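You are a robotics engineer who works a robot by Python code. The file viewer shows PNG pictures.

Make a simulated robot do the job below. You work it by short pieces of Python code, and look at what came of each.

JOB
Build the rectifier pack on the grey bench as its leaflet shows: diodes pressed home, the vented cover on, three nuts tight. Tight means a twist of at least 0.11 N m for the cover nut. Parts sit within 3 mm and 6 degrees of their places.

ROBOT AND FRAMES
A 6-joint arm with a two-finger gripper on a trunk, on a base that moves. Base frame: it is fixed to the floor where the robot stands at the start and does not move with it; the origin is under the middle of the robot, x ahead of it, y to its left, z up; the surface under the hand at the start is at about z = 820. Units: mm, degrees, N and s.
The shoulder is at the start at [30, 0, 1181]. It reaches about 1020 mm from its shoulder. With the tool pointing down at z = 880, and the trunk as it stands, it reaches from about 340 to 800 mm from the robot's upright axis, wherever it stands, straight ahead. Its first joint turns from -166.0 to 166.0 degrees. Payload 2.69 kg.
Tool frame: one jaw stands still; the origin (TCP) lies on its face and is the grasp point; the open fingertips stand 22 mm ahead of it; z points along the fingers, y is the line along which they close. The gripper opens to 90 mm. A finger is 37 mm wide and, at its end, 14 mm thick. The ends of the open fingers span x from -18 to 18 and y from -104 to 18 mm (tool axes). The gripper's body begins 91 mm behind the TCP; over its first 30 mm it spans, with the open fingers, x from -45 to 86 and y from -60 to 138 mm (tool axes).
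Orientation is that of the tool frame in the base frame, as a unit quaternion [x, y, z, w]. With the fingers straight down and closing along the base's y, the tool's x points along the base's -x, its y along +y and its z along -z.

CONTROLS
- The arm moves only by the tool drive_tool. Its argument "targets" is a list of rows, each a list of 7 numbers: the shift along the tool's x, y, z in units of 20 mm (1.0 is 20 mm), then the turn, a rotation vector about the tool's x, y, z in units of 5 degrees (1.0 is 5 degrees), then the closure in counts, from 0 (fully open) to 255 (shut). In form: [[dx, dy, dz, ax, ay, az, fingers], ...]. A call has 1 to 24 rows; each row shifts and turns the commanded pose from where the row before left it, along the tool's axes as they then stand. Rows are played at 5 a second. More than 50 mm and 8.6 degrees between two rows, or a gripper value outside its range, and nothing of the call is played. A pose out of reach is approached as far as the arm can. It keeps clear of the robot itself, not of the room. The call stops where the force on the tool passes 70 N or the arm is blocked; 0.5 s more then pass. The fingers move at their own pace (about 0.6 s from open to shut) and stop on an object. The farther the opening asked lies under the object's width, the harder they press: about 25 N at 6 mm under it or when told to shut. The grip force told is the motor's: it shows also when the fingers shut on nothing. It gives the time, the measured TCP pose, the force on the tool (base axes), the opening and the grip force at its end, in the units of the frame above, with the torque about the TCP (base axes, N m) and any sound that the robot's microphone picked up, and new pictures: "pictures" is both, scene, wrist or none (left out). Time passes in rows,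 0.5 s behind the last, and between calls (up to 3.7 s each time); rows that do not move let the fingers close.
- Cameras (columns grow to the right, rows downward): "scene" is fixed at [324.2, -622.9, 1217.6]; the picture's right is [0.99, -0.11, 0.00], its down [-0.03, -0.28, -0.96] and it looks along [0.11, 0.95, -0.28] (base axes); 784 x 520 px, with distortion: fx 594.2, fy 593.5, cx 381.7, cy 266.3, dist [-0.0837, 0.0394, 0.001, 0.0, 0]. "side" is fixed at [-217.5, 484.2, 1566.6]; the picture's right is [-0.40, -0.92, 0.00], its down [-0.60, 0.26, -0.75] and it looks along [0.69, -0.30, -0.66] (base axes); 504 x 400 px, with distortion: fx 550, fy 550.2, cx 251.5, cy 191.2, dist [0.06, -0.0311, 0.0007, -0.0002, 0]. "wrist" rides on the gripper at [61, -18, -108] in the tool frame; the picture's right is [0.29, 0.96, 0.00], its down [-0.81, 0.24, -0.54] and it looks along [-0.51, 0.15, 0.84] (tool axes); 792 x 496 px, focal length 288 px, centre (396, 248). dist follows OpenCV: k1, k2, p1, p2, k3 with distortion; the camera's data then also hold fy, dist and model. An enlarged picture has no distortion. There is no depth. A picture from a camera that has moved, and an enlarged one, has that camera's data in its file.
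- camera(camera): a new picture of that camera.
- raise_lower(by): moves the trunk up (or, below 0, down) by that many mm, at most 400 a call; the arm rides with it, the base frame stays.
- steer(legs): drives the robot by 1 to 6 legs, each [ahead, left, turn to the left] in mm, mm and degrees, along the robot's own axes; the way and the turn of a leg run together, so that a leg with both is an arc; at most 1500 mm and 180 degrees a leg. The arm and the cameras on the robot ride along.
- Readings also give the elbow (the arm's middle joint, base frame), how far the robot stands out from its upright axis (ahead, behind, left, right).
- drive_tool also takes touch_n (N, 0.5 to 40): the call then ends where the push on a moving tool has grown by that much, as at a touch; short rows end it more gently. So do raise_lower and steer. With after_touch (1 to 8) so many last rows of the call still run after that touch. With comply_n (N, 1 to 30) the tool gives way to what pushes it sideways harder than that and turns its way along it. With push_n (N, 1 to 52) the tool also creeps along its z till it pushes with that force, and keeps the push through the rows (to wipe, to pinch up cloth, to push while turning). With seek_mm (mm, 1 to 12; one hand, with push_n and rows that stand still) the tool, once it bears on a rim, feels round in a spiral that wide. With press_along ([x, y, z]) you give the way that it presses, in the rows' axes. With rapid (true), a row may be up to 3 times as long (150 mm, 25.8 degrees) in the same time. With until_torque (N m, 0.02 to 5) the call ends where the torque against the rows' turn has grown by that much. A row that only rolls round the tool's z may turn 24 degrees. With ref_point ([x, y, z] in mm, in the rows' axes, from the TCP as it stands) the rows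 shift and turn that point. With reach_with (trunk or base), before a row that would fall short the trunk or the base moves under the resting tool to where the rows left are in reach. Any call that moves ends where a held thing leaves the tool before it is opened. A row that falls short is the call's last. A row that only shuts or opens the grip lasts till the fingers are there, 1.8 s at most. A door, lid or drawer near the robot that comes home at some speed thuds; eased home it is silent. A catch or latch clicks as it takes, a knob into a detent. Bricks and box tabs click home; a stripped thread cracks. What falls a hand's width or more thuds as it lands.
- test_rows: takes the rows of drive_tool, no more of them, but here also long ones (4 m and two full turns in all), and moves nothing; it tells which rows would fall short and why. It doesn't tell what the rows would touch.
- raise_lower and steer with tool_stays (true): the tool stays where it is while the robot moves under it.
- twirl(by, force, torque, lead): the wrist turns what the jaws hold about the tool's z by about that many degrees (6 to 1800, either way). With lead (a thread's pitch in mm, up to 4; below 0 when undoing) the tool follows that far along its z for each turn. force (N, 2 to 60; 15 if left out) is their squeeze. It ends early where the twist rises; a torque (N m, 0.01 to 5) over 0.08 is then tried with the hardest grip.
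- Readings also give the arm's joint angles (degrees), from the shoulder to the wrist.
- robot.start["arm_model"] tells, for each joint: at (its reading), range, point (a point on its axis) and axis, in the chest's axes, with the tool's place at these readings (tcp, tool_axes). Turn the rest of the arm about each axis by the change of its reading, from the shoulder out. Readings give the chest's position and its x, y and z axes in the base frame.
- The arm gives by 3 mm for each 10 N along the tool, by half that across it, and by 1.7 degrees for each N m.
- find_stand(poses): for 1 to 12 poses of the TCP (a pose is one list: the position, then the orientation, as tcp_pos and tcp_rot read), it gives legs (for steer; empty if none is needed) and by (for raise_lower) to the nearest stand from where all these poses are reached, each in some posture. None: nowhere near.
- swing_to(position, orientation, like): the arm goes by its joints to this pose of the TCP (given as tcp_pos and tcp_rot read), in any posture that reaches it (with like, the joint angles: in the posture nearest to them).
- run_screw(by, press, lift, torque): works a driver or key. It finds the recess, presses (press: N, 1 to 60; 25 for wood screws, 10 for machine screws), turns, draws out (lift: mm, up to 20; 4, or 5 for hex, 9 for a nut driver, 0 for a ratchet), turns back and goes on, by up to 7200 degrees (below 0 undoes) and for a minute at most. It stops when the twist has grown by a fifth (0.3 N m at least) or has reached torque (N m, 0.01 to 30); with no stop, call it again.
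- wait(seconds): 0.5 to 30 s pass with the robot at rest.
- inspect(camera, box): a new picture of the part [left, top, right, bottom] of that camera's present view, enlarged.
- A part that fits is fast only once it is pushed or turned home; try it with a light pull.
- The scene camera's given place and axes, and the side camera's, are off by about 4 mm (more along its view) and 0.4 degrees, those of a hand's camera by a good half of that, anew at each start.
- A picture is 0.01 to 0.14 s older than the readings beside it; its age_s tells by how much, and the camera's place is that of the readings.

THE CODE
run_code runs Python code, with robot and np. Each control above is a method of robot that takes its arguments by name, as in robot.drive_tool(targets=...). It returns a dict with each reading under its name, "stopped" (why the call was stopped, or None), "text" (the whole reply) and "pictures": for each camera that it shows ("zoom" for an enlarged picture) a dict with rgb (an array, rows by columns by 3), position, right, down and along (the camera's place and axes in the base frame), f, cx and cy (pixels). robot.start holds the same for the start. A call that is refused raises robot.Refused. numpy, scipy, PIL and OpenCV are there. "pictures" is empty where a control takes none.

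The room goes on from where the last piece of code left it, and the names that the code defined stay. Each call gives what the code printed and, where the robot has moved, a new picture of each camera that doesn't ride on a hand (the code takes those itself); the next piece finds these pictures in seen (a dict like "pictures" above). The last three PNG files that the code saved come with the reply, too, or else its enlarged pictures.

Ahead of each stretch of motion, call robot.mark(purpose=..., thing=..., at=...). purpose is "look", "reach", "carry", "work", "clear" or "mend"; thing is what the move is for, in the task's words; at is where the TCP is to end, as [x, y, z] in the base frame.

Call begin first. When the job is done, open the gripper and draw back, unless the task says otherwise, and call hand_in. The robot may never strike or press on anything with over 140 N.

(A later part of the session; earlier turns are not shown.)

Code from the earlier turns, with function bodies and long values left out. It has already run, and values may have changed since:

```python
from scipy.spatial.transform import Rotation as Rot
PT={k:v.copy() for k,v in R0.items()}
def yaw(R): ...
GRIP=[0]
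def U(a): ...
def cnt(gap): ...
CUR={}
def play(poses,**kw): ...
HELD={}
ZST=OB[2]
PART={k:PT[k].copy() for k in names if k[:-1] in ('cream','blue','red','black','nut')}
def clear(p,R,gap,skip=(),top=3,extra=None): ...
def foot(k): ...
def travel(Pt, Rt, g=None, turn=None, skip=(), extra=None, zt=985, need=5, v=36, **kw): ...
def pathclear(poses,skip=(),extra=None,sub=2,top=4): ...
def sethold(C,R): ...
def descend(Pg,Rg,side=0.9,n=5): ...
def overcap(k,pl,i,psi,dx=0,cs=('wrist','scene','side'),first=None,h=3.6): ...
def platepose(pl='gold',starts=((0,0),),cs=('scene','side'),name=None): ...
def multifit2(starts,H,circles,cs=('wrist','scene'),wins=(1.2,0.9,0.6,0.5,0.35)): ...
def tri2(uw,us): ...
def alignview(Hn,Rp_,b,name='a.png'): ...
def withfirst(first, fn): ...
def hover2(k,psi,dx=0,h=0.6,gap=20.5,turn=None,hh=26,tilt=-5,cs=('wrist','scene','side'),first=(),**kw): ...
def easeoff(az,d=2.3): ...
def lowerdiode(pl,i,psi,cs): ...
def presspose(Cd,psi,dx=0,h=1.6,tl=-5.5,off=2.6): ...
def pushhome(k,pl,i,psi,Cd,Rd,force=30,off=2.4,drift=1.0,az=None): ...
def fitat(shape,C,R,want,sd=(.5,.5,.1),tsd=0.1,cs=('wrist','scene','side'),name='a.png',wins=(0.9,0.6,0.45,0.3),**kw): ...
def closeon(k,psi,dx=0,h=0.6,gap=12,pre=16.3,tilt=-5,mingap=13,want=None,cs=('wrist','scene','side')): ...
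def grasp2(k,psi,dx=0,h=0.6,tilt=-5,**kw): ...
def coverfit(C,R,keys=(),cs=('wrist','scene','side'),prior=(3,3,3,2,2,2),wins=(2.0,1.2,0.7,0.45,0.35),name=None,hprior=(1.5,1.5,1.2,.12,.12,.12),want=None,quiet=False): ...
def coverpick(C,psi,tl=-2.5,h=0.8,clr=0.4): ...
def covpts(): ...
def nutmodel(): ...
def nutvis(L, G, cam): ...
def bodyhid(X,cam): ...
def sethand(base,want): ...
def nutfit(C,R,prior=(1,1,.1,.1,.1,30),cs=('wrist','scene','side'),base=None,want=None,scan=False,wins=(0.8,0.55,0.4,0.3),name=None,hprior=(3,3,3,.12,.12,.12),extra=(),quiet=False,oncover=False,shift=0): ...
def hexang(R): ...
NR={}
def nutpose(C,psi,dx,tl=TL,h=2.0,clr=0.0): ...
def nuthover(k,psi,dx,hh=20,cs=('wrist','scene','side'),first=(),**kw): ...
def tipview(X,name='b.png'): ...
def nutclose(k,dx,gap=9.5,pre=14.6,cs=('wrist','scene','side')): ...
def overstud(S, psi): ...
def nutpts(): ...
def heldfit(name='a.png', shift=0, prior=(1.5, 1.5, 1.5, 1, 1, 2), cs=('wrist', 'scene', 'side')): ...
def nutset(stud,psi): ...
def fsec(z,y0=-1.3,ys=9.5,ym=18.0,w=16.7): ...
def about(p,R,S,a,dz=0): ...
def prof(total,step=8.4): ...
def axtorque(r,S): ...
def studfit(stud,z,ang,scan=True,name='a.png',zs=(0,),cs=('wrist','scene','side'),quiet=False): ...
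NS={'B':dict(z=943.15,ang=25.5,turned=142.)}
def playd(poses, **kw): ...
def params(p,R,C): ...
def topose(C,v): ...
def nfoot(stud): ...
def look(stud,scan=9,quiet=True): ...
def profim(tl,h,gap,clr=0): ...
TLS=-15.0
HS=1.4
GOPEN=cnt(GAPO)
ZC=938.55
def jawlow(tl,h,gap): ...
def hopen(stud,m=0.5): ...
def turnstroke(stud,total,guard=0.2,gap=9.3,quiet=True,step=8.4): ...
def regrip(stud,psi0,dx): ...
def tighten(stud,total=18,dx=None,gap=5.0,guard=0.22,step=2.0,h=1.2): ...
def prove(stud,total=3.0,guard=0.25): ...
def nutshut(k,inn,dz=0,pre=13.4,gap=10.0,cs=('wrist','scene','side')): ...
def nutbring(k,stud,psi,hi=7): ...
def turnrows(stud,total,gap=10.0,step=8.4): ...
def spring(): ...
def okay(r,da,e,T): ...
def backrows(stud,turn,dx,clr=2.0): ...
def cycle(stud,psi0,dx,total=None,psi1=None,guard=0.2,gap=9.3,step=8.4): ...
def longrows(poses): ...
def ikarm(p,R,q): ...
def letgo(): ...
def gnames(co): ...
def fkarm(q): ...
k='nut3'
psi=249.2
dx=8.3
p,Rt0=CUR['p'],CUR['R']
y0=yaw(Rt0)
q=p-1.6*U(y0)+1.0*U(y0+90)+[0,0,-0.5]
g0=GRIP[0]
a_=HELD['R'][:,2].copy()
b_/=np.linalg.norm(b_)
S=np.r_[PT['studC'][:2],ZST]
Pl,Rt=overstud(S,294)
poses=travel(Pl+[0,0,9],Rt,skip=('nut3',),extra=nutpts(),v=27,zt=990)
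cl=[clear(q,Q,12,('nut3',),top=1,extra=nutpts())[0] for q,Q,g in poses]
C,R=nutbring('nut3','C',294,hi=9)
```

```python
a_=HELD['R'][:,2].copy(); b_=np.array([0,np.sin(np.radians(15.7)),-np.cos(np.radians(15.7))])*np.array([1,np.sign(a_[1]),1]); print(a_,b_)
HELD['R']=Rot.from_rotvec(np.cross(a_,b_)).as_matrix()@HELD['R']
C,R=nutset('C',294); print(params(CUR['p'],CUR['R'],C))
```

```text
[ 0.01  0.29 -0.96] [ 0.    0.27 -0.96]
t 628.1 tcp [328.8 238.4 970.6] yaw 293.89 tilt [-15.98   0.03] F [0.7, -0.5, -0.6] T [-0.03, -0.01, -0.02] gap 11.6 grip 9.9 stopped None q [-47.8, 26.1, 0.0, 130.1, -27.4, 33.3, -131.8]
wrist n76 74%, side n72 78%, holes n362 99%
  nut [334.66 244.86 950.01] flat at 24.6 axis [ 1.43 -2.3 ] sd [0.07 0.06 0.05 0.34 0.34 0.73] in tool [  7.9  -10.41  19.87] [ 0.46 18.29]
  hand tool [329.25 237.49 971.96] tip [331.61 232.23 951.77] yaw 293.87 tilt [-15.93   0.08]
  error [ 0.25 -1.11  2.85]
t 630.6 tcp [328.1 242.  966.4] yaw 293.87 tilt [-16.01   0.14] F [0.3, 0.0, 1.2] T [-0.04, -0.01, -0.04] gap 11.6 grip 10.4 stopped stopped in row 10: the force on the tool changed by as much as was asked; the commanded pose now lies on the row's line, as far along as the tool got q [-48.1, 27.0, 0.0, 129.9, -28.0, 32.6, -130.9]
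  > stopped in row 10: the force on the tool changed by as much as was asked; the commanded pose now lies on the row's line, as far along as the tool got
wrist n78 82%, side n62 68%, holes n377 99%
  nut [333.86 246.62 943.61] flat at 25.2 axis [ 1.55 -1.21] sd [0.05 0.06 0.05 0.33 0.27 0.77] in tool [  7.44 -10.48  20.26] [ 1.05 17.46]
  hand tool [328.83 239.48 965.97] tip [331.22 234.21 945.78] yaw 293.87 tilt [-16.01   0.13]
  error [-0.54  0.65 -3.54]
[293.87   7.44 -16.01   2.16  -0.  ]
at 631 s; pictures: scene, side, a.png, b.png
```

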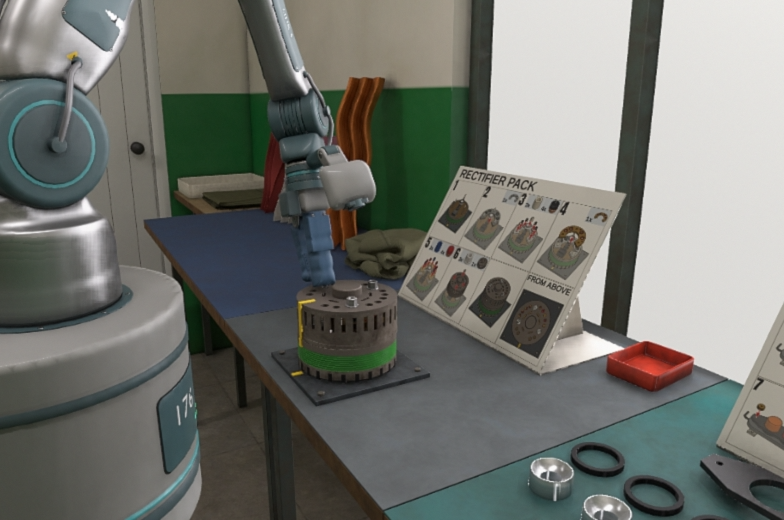

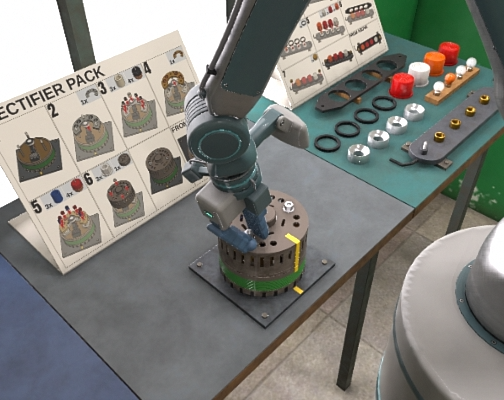

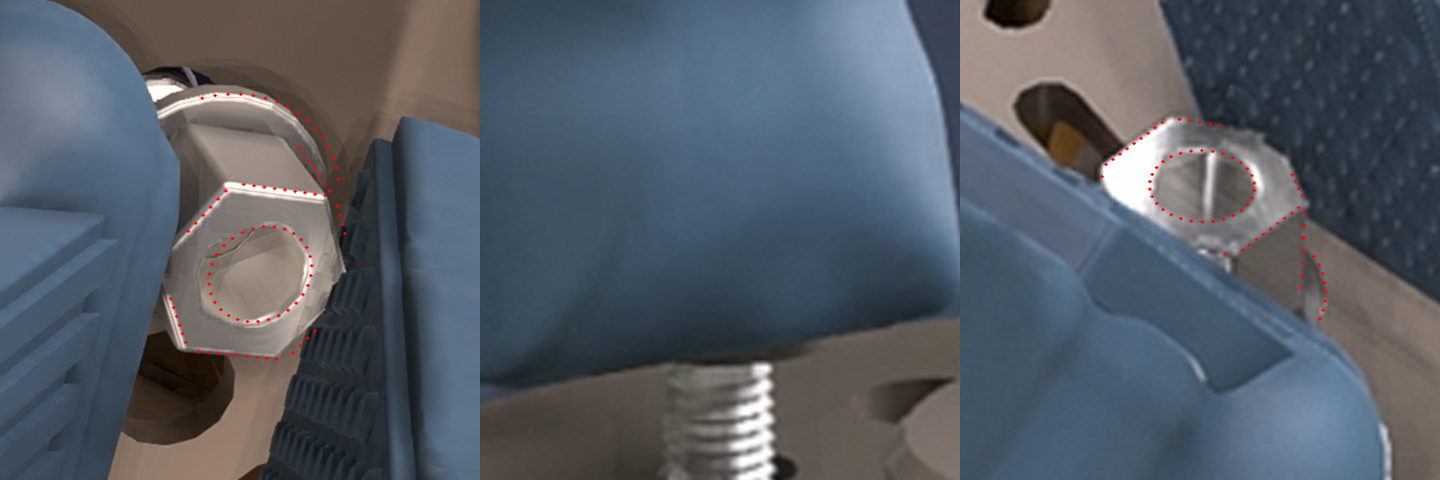

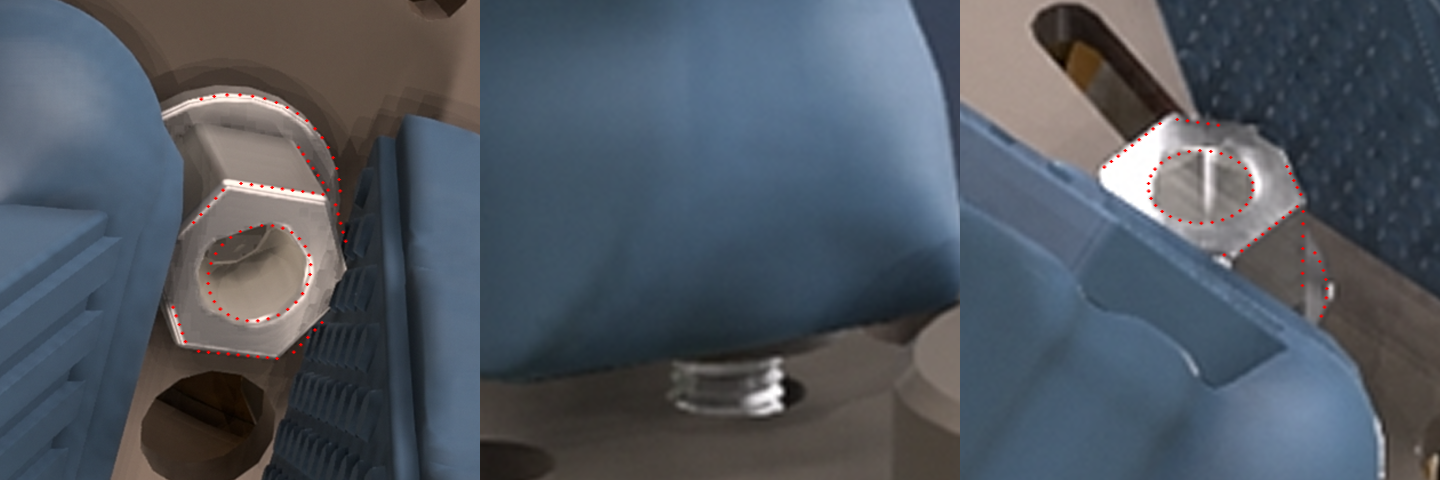

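```python
PT['studC']=np.array(PT['studC'],float); PT['studC'][:2]=[334.15,246.35]
NS['C']={'z':943.75,'ang':24.5,'turned':0.0,'dx':8.6}
C_,a,da,e=look('C',quiet=False); print(params(CUR['p'],CUR['R'],nfoot('C')))
assert abs(da)<5 and abs(C_[2]-943.75)<0.6
r,C_,a,da,e,T=turnstroke('C',117,guard=0.2,gap=10.0,quiet=False,step=7)
print(NS['C'])
```

```text
wrist n81 54%, side n65 66%, holes n378 99%
  nut [334.03 246.52 943.69] flat at 24.8 axis [ 0.23 -0.05] sd [0.05 0.05 0.05 0.22 0.22 0.89] in tool [  7.55 -10.32  20.22] [ 0.31 15.93]
  hand tool [328.84 239.47 965.96] tip [331.22 234.2  945.77] yaw 293.87 tilt [-16.01   0.12]
  nut z 943.69 (thought 943.75) ang 24.8 (+0.3) {'wrist': (81, np.float64(0.54)), 'side': (65, np.float64(0.66))} hand off aim [ 0.01 -0.01 -0.01]
[293.87   7.59 -16.01   2.02  -0.4 ]
t 634.5 tcp [331.7 253.2 965.8] yaw 177.27 tilt [-16.03  -0.35] F [1.5, 5.1, 3.4] T [0.06, -0.01, 0.03] gap 11.4 grip 9.2 stopped None q [-34.1, 30.0, 0.0, 123.4, 15.3, 40.3, -65.9]
wrist n86 85%, scene n96 51%, holes n136 98%
  nut [333.95 246.97 942.93] flat at 26.7 axis [0.03 0.43] sd [0.05 0.05 0.03 0.2  0.22 0.85] in tool [  6.84 -10.86  20.78] [-0.71 15.97]
  hand tool [329.65 253.92 965.95] tip [323.81 254.3  945.78] yaw 177.28 tilt [-16.19  -0.29]
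  nut z 942.93 (thought 943.34) ang 26.7 (-0.6) {'wrist': (86, np.float64(0.85)), 'scene': (96, np.float64(0.51))} hand off aim [-0.11 -0.28  1.02]
  turned 117, axis torque -0.002 [177.28   7.45 -16.19   2.44   0.47]
{'z': np.float64(943.342941465225), 'ang': np.float64(-92.73285801522084), 'turned': np.float64(117.23285801522084), 'dx': 8.6}
at 634 s; pictures: scene, side, c0.png, a.png
```

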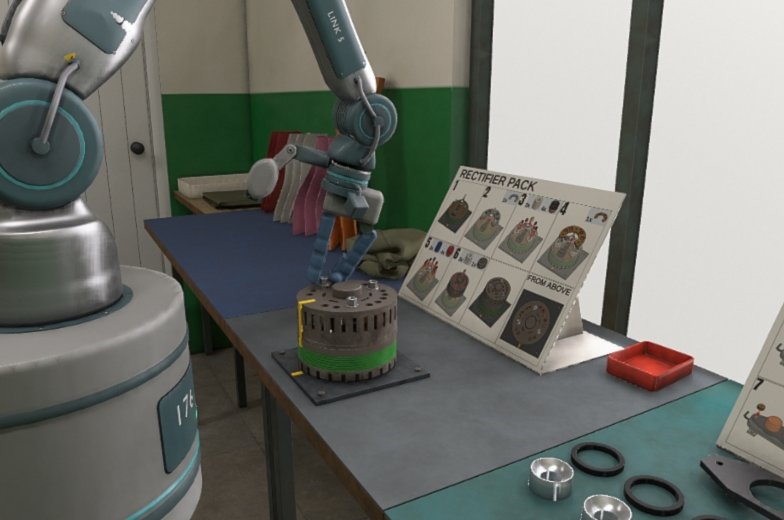

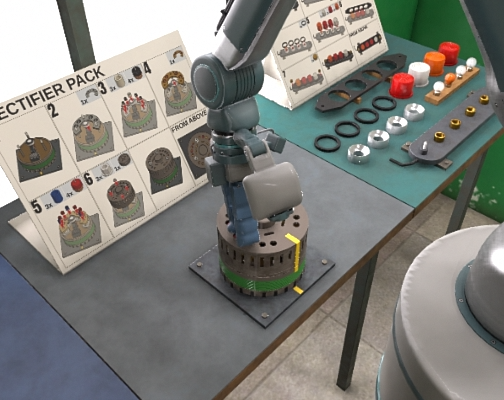

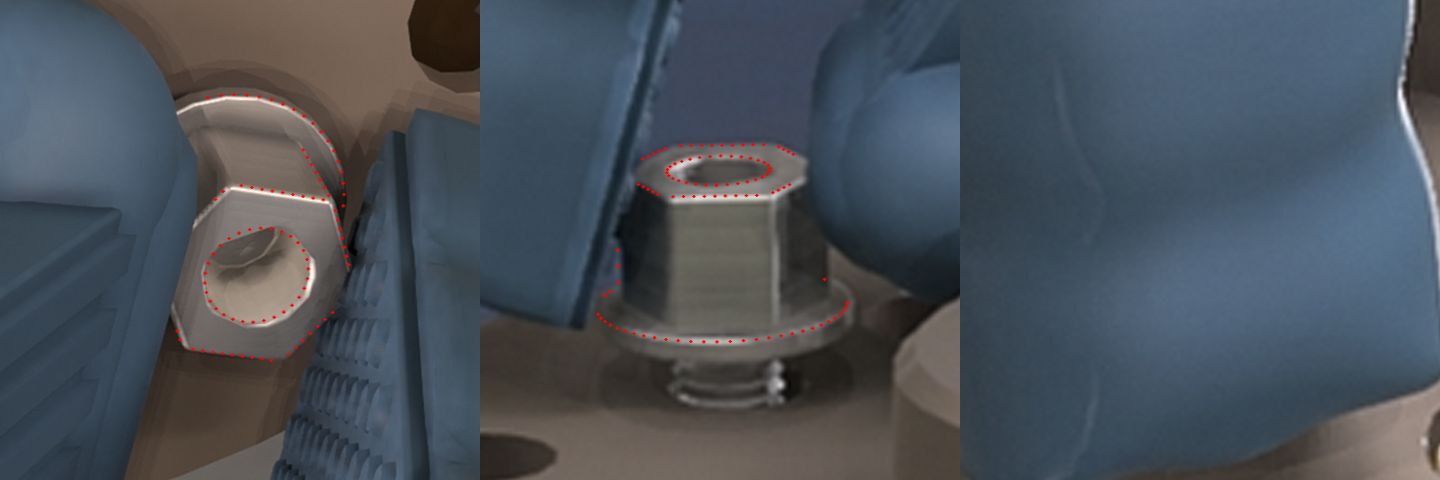

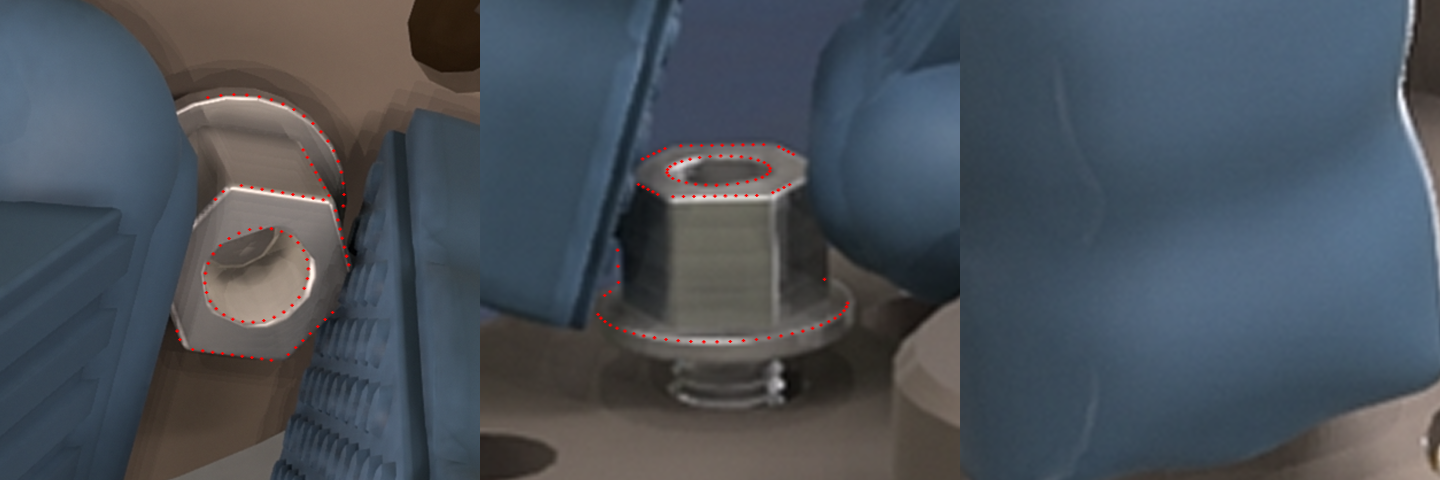

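```python
PT['studC'][:2]=[334.0,246.7]; NS['C']['z']=943.3; NS['C']['drift']=(0.1,0.3,-0.2)
for i in range(5):
    spring(); r,C_,a,da,e,T=cycle('C',296,8.8,psi1=176,gap=10.0)
    if not okay(r,da,e,T): break
print(NS['C'])
```

```text
Traceback (most recent call last):
  File "code214", line 3, in <module>
    spring(); r,C_,a,da,e,T=cycle('C',296,8.8,psi1=176,gap=10.0)
                            ~~~~~^^^^^^^^^^^^^^^^^^^^^^^^^^^^^^^
  File "code198", line 10, in cycle
    poses=backrows(stud,turn,dx); c=pathclear(poses,('stud'+stud,'bearing','cover'),top=1); assert c[0][0]>1.5,c
                                                                                                   ^^^^^^^^^^^
AssertionError: [(1.5, 0, 'jaw', 'knob')]
at 634 s; pictures: none, as the robot has not moved
```

```python
def backrows(stud,turn,dx,clr=2.0):
    C=nfoot(stud); v0=params(CUR['p'],CUR['R'],C); v0[4]=max(v0[4],0); ho=hopen(stud); v1=np.array([v0[0]+turn,dx,TLS,ho,clr]); va=v0.copy(); va[3]=max(v0[3]+0.3,ho); va[4]=clr
    vb=v0.copy(); poses=[]; dr=np.array(NS[stud].get('bdrift',(0,0,0)))*turn/120
    if abs(dx)>abs(v0[1]): va[1]=dx; vb[1]+=np.clip(dx-v0[1],-.8,.8)
    if ho-v0[3]>0.8: vb[3]=ho-0.4; poses.append((*topose(C,vb),GRIP[0]))
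    poses+=[(*topose(C,vb),GOPEN),(*topose(C,(vb+va)/2),GOPEN),(*topose(C,va),GOPEN)]
    for s in prof(turn)/turn: poses.append((*topose(C+dr*s,va+(v1-va)*s+[0,0,0,0.8*np.sin(np.pi*s),0]),GOPEN))
    return poses
for i in range(5):
    if i: spring()
    r,C_,a,da,e,T=cycle('C',296,8.8,psi1=176,gap=10.0)
    if not okay(r,da,e,T): break
print(NS['C'])
```

```text
t 639.3 tcp [329.  239.4 964.6] yaw 296.75 tilt [-15.02  -0.38] F [0.2, -0.4, 0.6] T [0.0, -0.01, 0.0] gap 16.1 grip 0.1 stopped None q [-47.2, 26.5, 0.0, 130.7, -27.7, 31.1, -134.8]
  nut z 942.92 (thought 943.30) ang 28.5 (+1.3) {'wrist': (101, np.float64(0.95))} hand off aim [ 0.53 -0.18 -0.1 ]
t 643.8 tcp [331.2 256.2 965.3] yaw 176.07 tilt [-14.55   0.09] F [4.5, 2.7, -0.1] T [0.03, 0.01, 0.08] gap 11.9 grip 9.6 stopped None q [-35.0, 29.5, 0.0, 124.1, 14.6, 38.6, -63.5]
  nut z 942.39 (thought 942.76) ang 26.5 (+0.4) {'wrist': (91, np.float64(0.89)), 'scene': (103, np.float64(0.52))} hand off aim [-0.41  0.7   0.43]
  turned 238, axis torque 0.025 [176.04   9.56 -14.73   1.61   0.48]
t 648.4 tcp [327.6 238.1 963.7] yaw 296.44 tilt [-14.94   0.27] F [0.2, -0.1, -1.0] T [0.01, 0.0, 0.0] gap 16.8 grip 0.1 stopped None q [-47.3, 26.6, 0.0, 131.2, -28.4, 30.5, -133.5]
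  nut z 942.54 (thought 942.76) ang 28.8 (+2.8) {'wrist': (106, np.float64(0.95))} hand off aim [-0.41 -1.33 -0.97]
t 653.0 tcp [330.8 254.5 963.7] yaw 175.65 tilt [-15.04   0.17] F [4.1, 1.1, -0.2] T [-0.05, -0.03, 0.03] gap 11.7 grip 10.3 stopped None q [-34.8, 29.8, 0.0, 123.9, 14.9, 38.9, -63.7]
  nut z 941.97 (thought 942.27) ang 25.1 (-0.5) {'wrist': (90, np.float64(0.87)), 'scene': (98, np.float64(0.6))} hand off aim [-0.24 -0.03  0.51]
  turned 359, axis torque -0.011 [175.83   8.85 -15.2    1.74   0.41]
t 657.6 tcp [328.5 240.4 963.3] yaw 295.75 tilt [-15.25   0.17] F [-0.1, 0.0, 0.4] T [0.03, 0.02, 0.0] gap 16.8 grip 0.2 stopped None q [-47.6, 26.9, 0.0, 130.7, -28.6, 30.9, -132.4]
  nut z 942.63 (thought 942.27) ang 28.7 (+3.1) {'wrist': (103, np.float64(0.57)), 'side': (89, np.float64(0.64))} hand off aim [ 0.62  0.82 -1.1 ]
t 662.2 tcp [331.  256.1 963.9] yaw 175.50 tilt [-15.04   0.02] F [4.1, 1.1, 0.2] T [-0.01, -0.03, 0.05] gap 11.6 grip 10.0 stopped None q [-34.8, 29.8, 0.0, 124.0, 15.1, 38.8, -63.6]
  nut z 941.55 (thought 941.95) ang 25.4 (-0.1) {'wrist': (87, np.float64(0.89)), 'scene': (97, np.float64(0.63))} hand off aim [-0.36  0.32  0.26]
  turned 479, axis torque 0.008 [175.55   9.12 -15.08   1.48   0.51]
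t 667.3 tcp [329.4 237.8 963.4] yaw 295.73 tilt [-14.77   0.16] F [0.2, -0.2, 0.1] T [-0.02, -0.02, 0.03] gap 16.6 grip 0.1 stopped None q [-47.2, 26.7, 0.0, 130.9, -28.0, 30.6, -133.2]
  nut z 941.70 (thought 941.95) ang 25.8 (+0.3) {'wrist': (106, np.float64(0.92))} hand off aim [ 0.03 -0.62 -0.64]
t 671.5 tcp [331.  256.  961.6] yaw 175.89 tilt [-14.79   0.21] F [5.0, 0.3, -0.5] T [0.05, -0.05, 0.02] gap 12.1 grip 10.1 stopped None q [-35.0, 29.8, 0.0, 124.0, 14.6, 38.6, -63.4]
  nut z 941.15 (thought 941.46) ang 26.5 (+0.6) {'wrist': (92, np.float64(0.92)), 'scene': (96, np.float64(0.55))} hand off aim [-0.51 -0.27  0.48]
  turned 599, axis torque -0.024 [176.03   8.55 -14.81   1.66   0.54]
t 676.6 tcp [329.8 239.5 962.1] yaw 295.91 tilt [-15.06  -0.16] F [0.3, 0.1, 0.1] T [0.0, -0.01, 0.0] gap 16.7 grip 0.0 stopped None q [-47.4, 27.2, 0.0, 130.3, -27.7, 31.3, -133.7]
  nut z 941.68 (thought 941.46) ang 27.5 (+1.6) {'wrist': (116, np.float64(0.74)), 'side': (81, np.float64(0.38))} hand off aim [ 1.27  1.36 -0.76]
t 680.8 tcp [331.3 254.5 962.5] yaw 176.02 tilt [-14.57  -0.23] F [6.0, 1.2, -0.6] T [0.0, -0.02, 0.05] gap 11.9 grip 13.0 stopped None q [-34.9, 29.7, 0.0, 124.4, 15.2, 38.0, -64.2]
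  nut z 940.69 (thought 941.10) ang 25.5 (-0.5) {'wrist': (90, np.float64(0.89)), 'scene': (96, np.float64(0.68))} hand off aim [-0.56  0.04  0.16]
  turned 718, axis torque -0.009 [176.33   9.06 -14.65   1.33   0.45]
{'z': np.float64(941.1006367090145), 'ang': np.float64(-693.9771250047246), 'turned': np.float64(718.4771250047246), 'dx': 8.6, 'drift': (0.1, 0.3, -0.2)}
at 681 s; pictures: scene, side, c0.png, a.png
```

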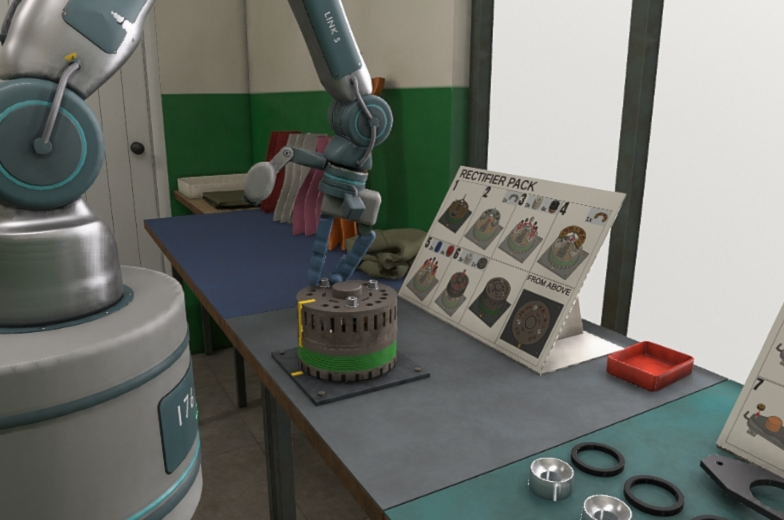

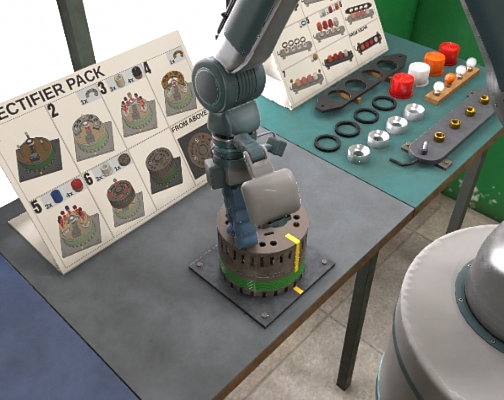

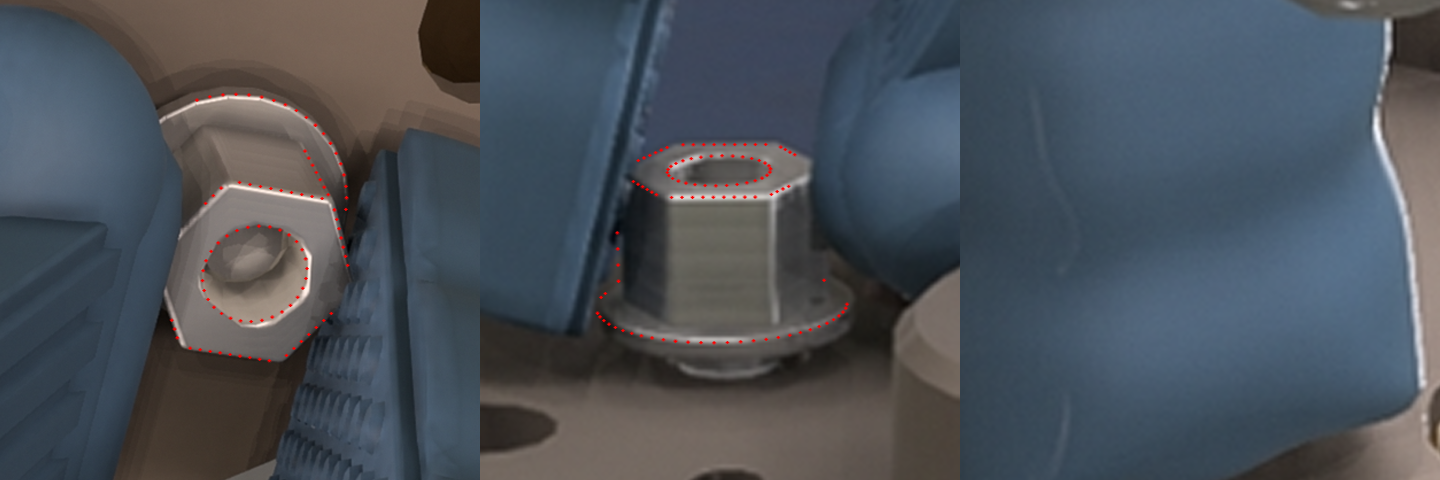

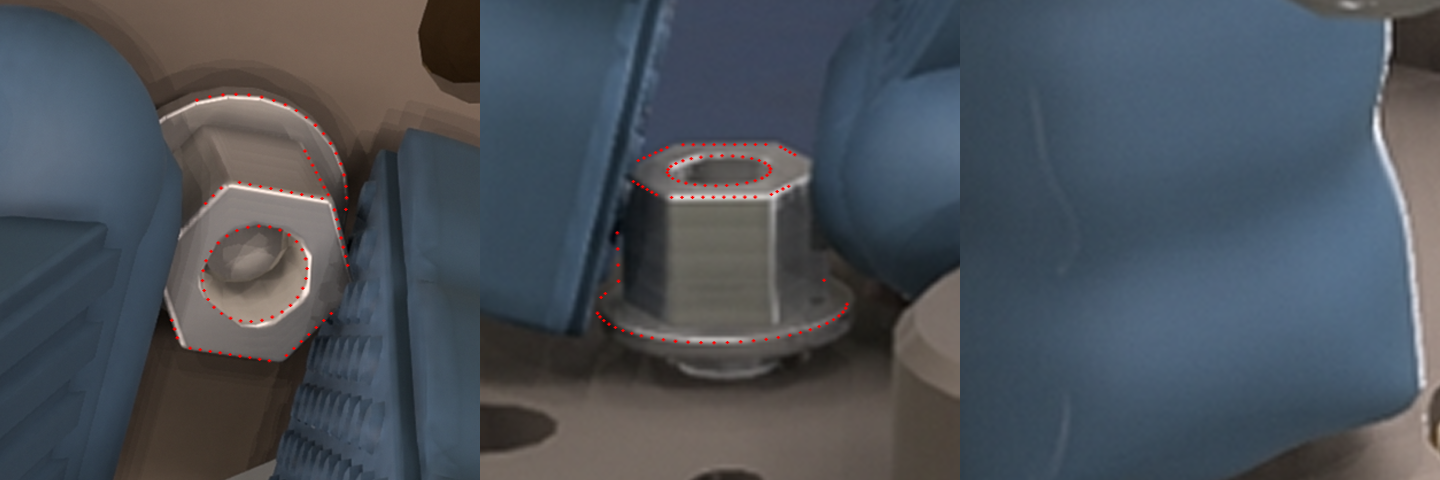

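```python
NS['C']['drift']=(0.9,0.5,-0.1); NS['C']['z']=941.05
for i in range(5):
    spring(); r,C_,a,da,e,T=cycle('C',296,8.8,psi1=176,gap=10.0)
    if not okay(r,da,e,T): break
print(NS['C'])
```

```text
t 685.9 tcp [328.  239.2 962.3] yaw 296.20 tilt [-14.95  -0.65] F [-0.1, -0.2, -0.4] T [-0.02, 0.02, -0.04] gap 16.8 grip 0.1 stopped None q [-47.3, 27.2, 0.0, 130.4, -27.4, 31.2, -134.0]
  nut z 940.90 (thought 941.05) ang 26.3 (+0.3) {'wrist': (104, np.float64(0.89))} hand off aim [-0.22  0.05 -1.06]
t 690.3 tcp [331.8 255.1 962.9] yaw 175.49 tilt [-14.96   0.1 ] F [-0.7, -4.3, -0.1] T [-0.05, 0.06, 0.03] gap 11.5 grip 9.6 stopped None q [-34.8, 30.1, 0.0, 123.8, 15.0, 38.6, -63.3]
  nut z 940.37 (thought 940.59) ang 24.4 (-1.1) {'wrist': (88, np.float64(0.92)), 'scene': (102, np.float64(0.59))} hand off aim [-1.   -0.52  0.37]
  turned 839, axis torque 0.055 [175.39   8.48 -15.04   1.68   0.37]
t 694.5 tcp [330.2 238.8 962.1] yaw 295.98 tilt [-14.78   0.13] F [-0.2, 0.3, 0.5] T [-0.01, 0.0, 0.01] gap 16.8 grip 0.0 stopped None q [-47.1, 27.0, 0.0, 130.7, -28.0, 30.6, -133.6]
  nut z 940.67 (thought 940.59) ang 35.9 (+10.4) {'wrist': (106, np.float64(0.71)), 'side': (75, np.float64(0.39))} hand off aim [ 1.27 -0.3  -0.41]
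Traceback (most recent call last):
  File "code216", line 3, in <module>
    spring(); r,C_,a,da,e,T=cycle('C',296,8.8,psi1=176,gap=10.0)
                            ~~~~~^^^^^^^^^^^^^^^^^^^^^^^^^^^^^^^
  File "code198", line 13, in cycle
    C,a,da,e=look(stud); assert abs(da)<9 and abs(C[2]-n['z'])<0.9 and np.abs(e).max()<3
                                ^^^^^^^^^^^^^^^^^^^^^^^^^^^^^^^^^^^^^^^^^^^^^^^^^^^^^^^^
AssertionError
at 694 s; pictures: scene, side, c0.png, a.png
```

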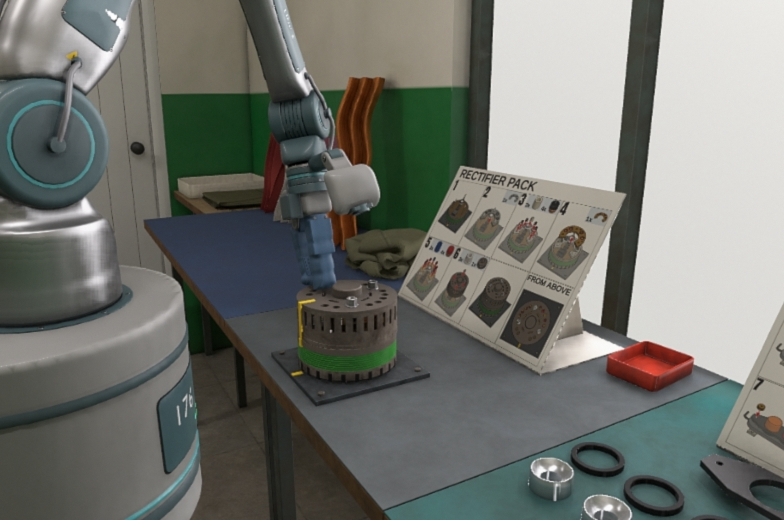

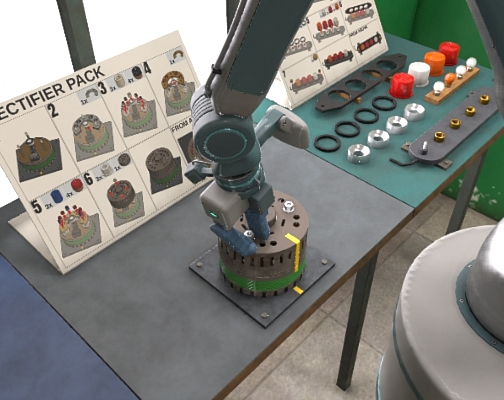

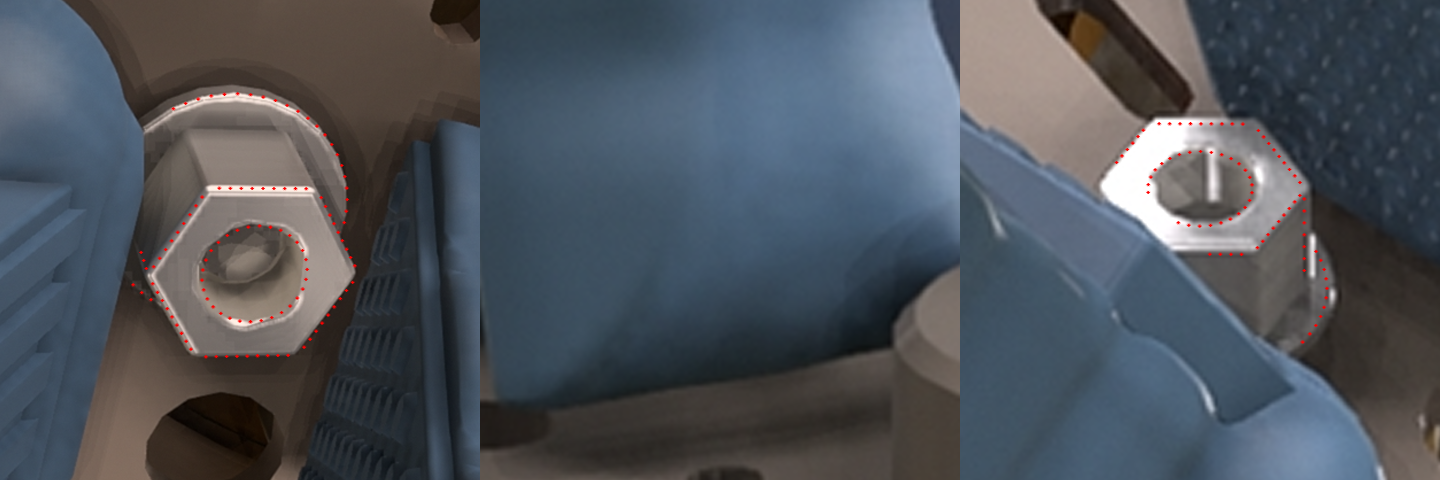

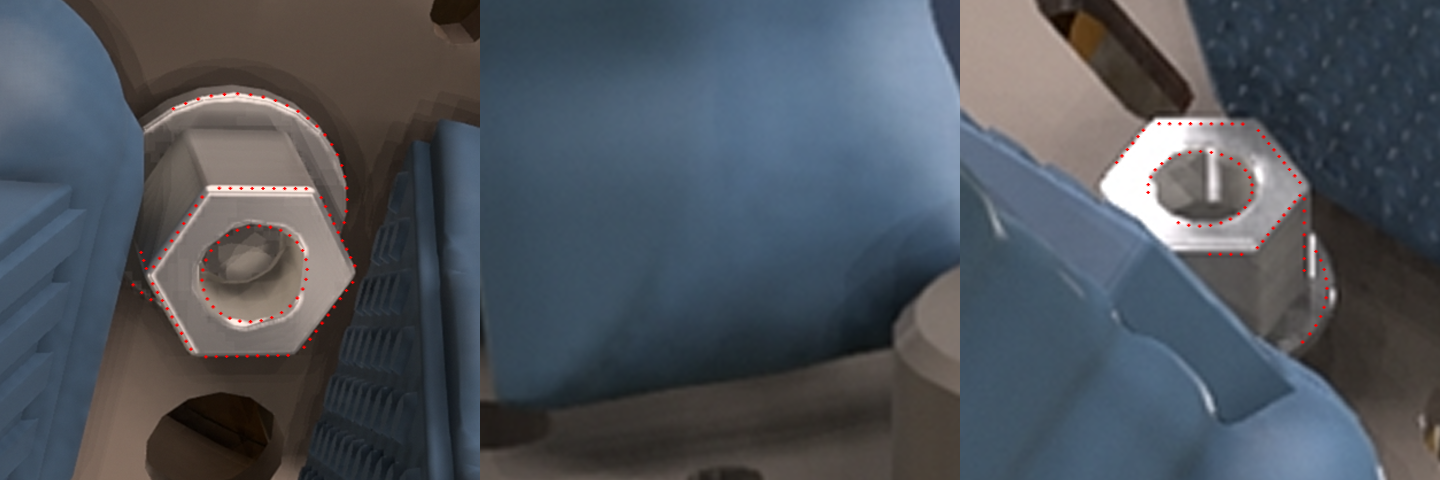

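```python
n=NS['C']; n['ang']+=10.4; n['turned']-=10.4; n['drift']=(0.7,0.2,-0.1)
r,C_,a,da,e,T=turnstroke('C',(yaw(CUR['R'])-176)%360,0.2,10.0)
def cycle(stud,psi0,dx,total=None,psi1=None,guard=0.2,gap=9.3,step=8.4):
    n=NS[stud]; y0=yaw(CUR['R']); flat=n['ang']+30; tgt=psi0+(flat-psi0+30)%60-30; turn=(tgt-y0)%360
    poses=backrows(stud,turn,dx); c=pathclear(poses,('stud'+stud,'bearing','cover'),top=1); assert c[0][0]>1.5,c
    robot.mark(purpose='work',thing='cover nut',at=poses[-1][0].tolist())
    r=playd(poses); assert not r['stopped'] and np.linalg.norm(r['contact_force'])<4
    C,a,da,e=look(stud); assert -6<da<14 and abs(C[2]-n['z'])<0.9 and np.abs(e).max()<3
    n['ang']+=da; n['turned']-=da; n['z']+=(C[2]-n['z'])*0.2
    return turnstroke(stud,(yaw(CUR['R'])-psi1)%360,guard,gap,step=step)
for i in range(3):
    if not okay(r,da,e,T): break
    spring(); r,C_,a,da,e,T=cycle('C',296,8.8,psi1=176,gap=10.0)
print(NS['C'])
```

```text
t 698.8 tcp [331.5 256.7 962.8] yaw 175.90 tilt [-14.71   0.12] F [0.7, -3.0, 3.8] T [-0.06, 0.0, 0.0] gap 11.4 grip 8.9 stopped None q [-34.9, 30.0, 0.0, 123.9, 14.8, 38.5, -63.7]
  nut z 939.91 (thought 940.13) ang 25.9 (+0.0) {'wrist': (88, np.float64(0.93)), 'scene': (97, np.float64(0.59))} hand off aim [-0.71  0.21  0.97]
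  turned 959, axis torque 0.007 [175.88   8.97 -14.75   2.28   0.35]
t 703.3 tcp [329.6 238.4 961.1] yaw 295.87 tilt [-15.     0.09] F [0.6, 0.5, 0.2] T [-0.01, -0.04, 0.0] gap 16.0 grip 0.1 stopped None q [-47.2, 27.1, 0.0, 130.7, -28.3, 30.7, -133.2]
  nut z 940.07 (thought 940.13) ang 28.3 (+2.4) {'wrist': (101, np.float64(0.95))} hand off aim [ 0.81 -0.67 -0.35]
t 707.6 tcp [330.2 256.1 961.6] yaw 175.53 tilt [-15.13  -0.22] F [-1.6, -2.3, 3.4] T [-0.05, 0.1, -0.02] gap 11.7 grip 11.6 stopped None q [-34.6, 30.3, 0.0, 123.9, 15.4, 38.5, -64.2]
  nut z 939.53 (thought 939.69) ang 25.0 (-0.5) {'wrist': (91, np.float64(0.91)), 'scene': (95, np.float64(0.62))} hand off aim [-0.92 -0.43 -0.03]
  turned 1079, axis torque 0.004 [175.74   8.4  -15.19   1.29   0.35]
t 712.3 tcp [330.8 240.  961.2] yaw 295.88 tilt [-15.33   0.01] F [-0.4, 0.2, 0.2] T [-0.03, 0.01, 0.01] gap 16.8 grip 0.1 stopped None q [-47.5, 27.4, 0.0, 130.2, -28.5, 31.1, -132.7]
  nut z 939.86 (thought 939.69) ang 45.1 (+19.6) {'wrist': (92, np.float64(0.65)), 'side': (81, np.float64(0.53))} hand off aim [ 1.88  1.56 -0.7 ]
Traceback (most recent call last):
  File "code217", line 13, in <module>
    spring(); r,C_,a,da,e,T=cycle('C',296,8.8,psi1=176,gap=10.0)
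                            ~~~~~^^^^^^^^^^^^^^^^^^^^^^^^^^^^^^^
  File "code217", line 8, in cycle
    C,a,da,e=look(stud); assert -6<da<14 and abs(C[2]-n['z'])<0.9 and np.abs(e).max()<3
                                ^^^^^^^^^^^^^^^^^^^^^^^^^^^^^^^^^^^^^^^^^^^^^^^^^^^^^^^
AssertionError
at 712 s; pictures: scene, side, c0.png, a.png
```

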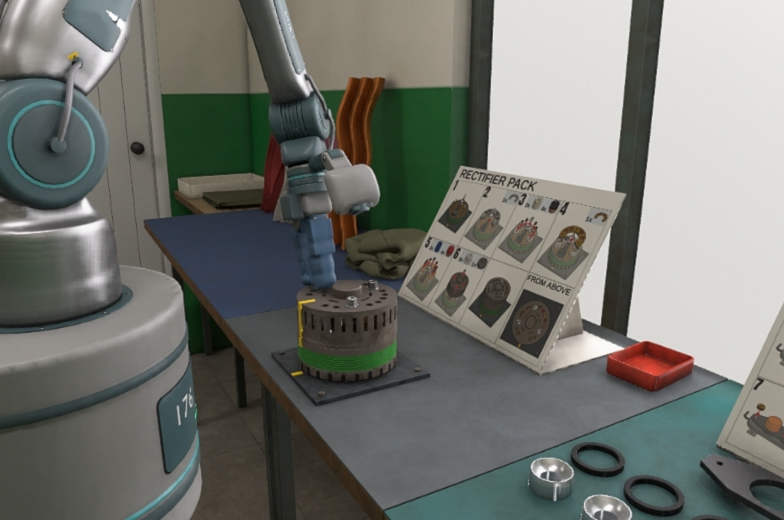

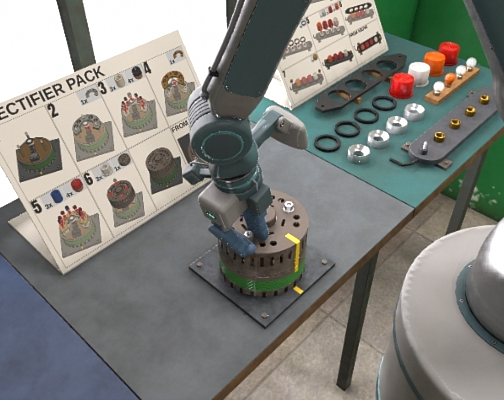

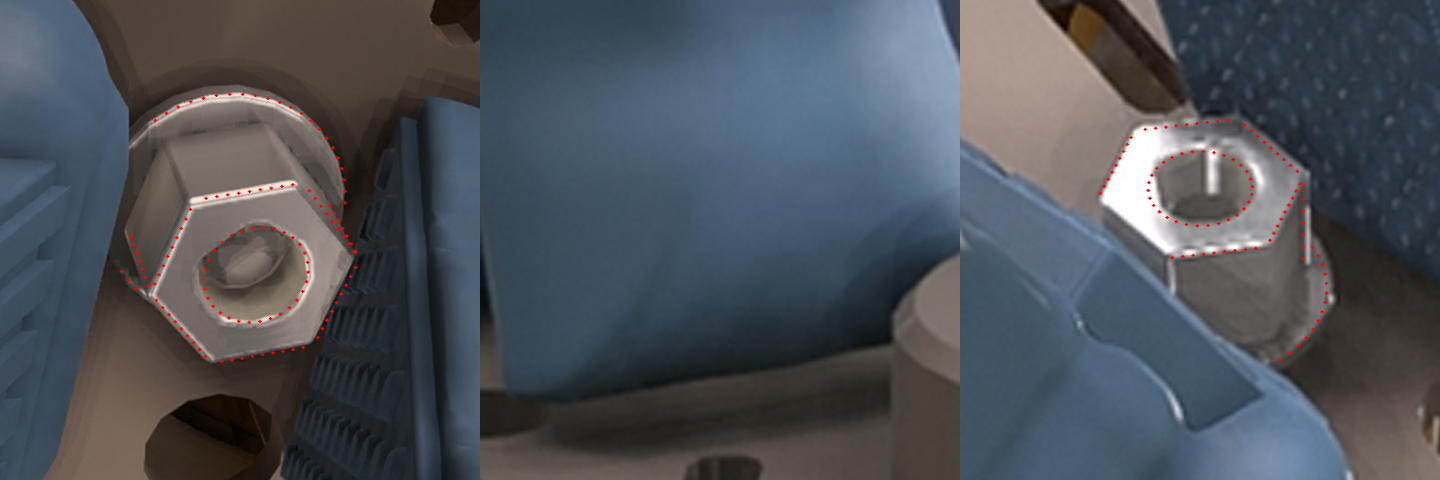

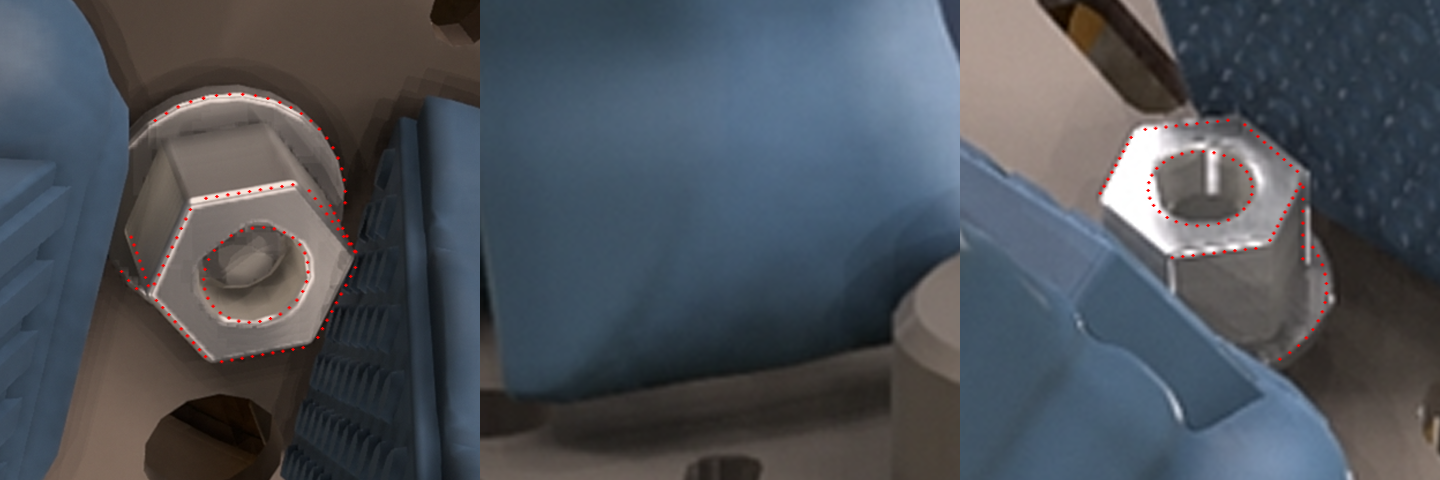

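```python
n=NS['C']; n['ang']+=19.6; n['turned']-=19.6; n['z']+=0.07; n['bdrift']=(-0.8,-0.2,0.3); n['drift']=(0.4,0.1,-0.1)
backrows.__defaults__=(2.5,)
C=nfoot('C'); v=np.array([300,9.0,TLS,HS+0.2,1.0]); g=cnt(10.0); print(clear(*topose(C,v),16.8,('studC','bearing','cover'),top=1))
poses=[(*topose(C,v),GRIP[0]),(*topose(C,v-[0,0,0,.2,.5]),g),(*topose(C,v-[0,0,0,.2,.9]),g)]
robot.mark(purpose='work',thing='cover nut',at=poses[-1][0].tolist())
r=playd(poses)
C_,a,da,e=look('C',scan=True,quiet=False); print(params(CUR['p'],CUR['R'],nfoot('C')))
```

```text
[(3.9, 'fix', 'knob')]
t 713.3 tcp [329.9 239.9 961. ] yaw 299.91 tilt [-14.89   0.07] F [0.5, -0.2, 0.8] T [-0.01, -0.06, 0.02] gap 12.9 grip 16.8 stopped None q [-47.7, 26.8, 0.0, 131.4, -30.1, 29.6, -134.8]
wrist n93 85%, holes n378 98%
  nut [333.93 246.68 939.61] flat at 43.7 axis [ 0.29 -0.01] sd [0.05 0.1  0.2  0.24 0.22 0.91] in tool [  8.81 -10.91  19.86] [ 0.35 15.06]
  hand tool [328.92 237.62 961.61] tip [331.67 232.9  941.34] yaw 299.83 tilt [-15.09   0.11]
  nut z 939.61 (thought 939.76) ang 43.7 (-1.4) {'wrist': (93, np.float64(0.85))} hand off aim [ 0.22 -0.26  0.16]
[299.83   8.88 -15.09   1.57   0.52]
at 713 s; pictures: scene, side, c0.png, a.png
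```

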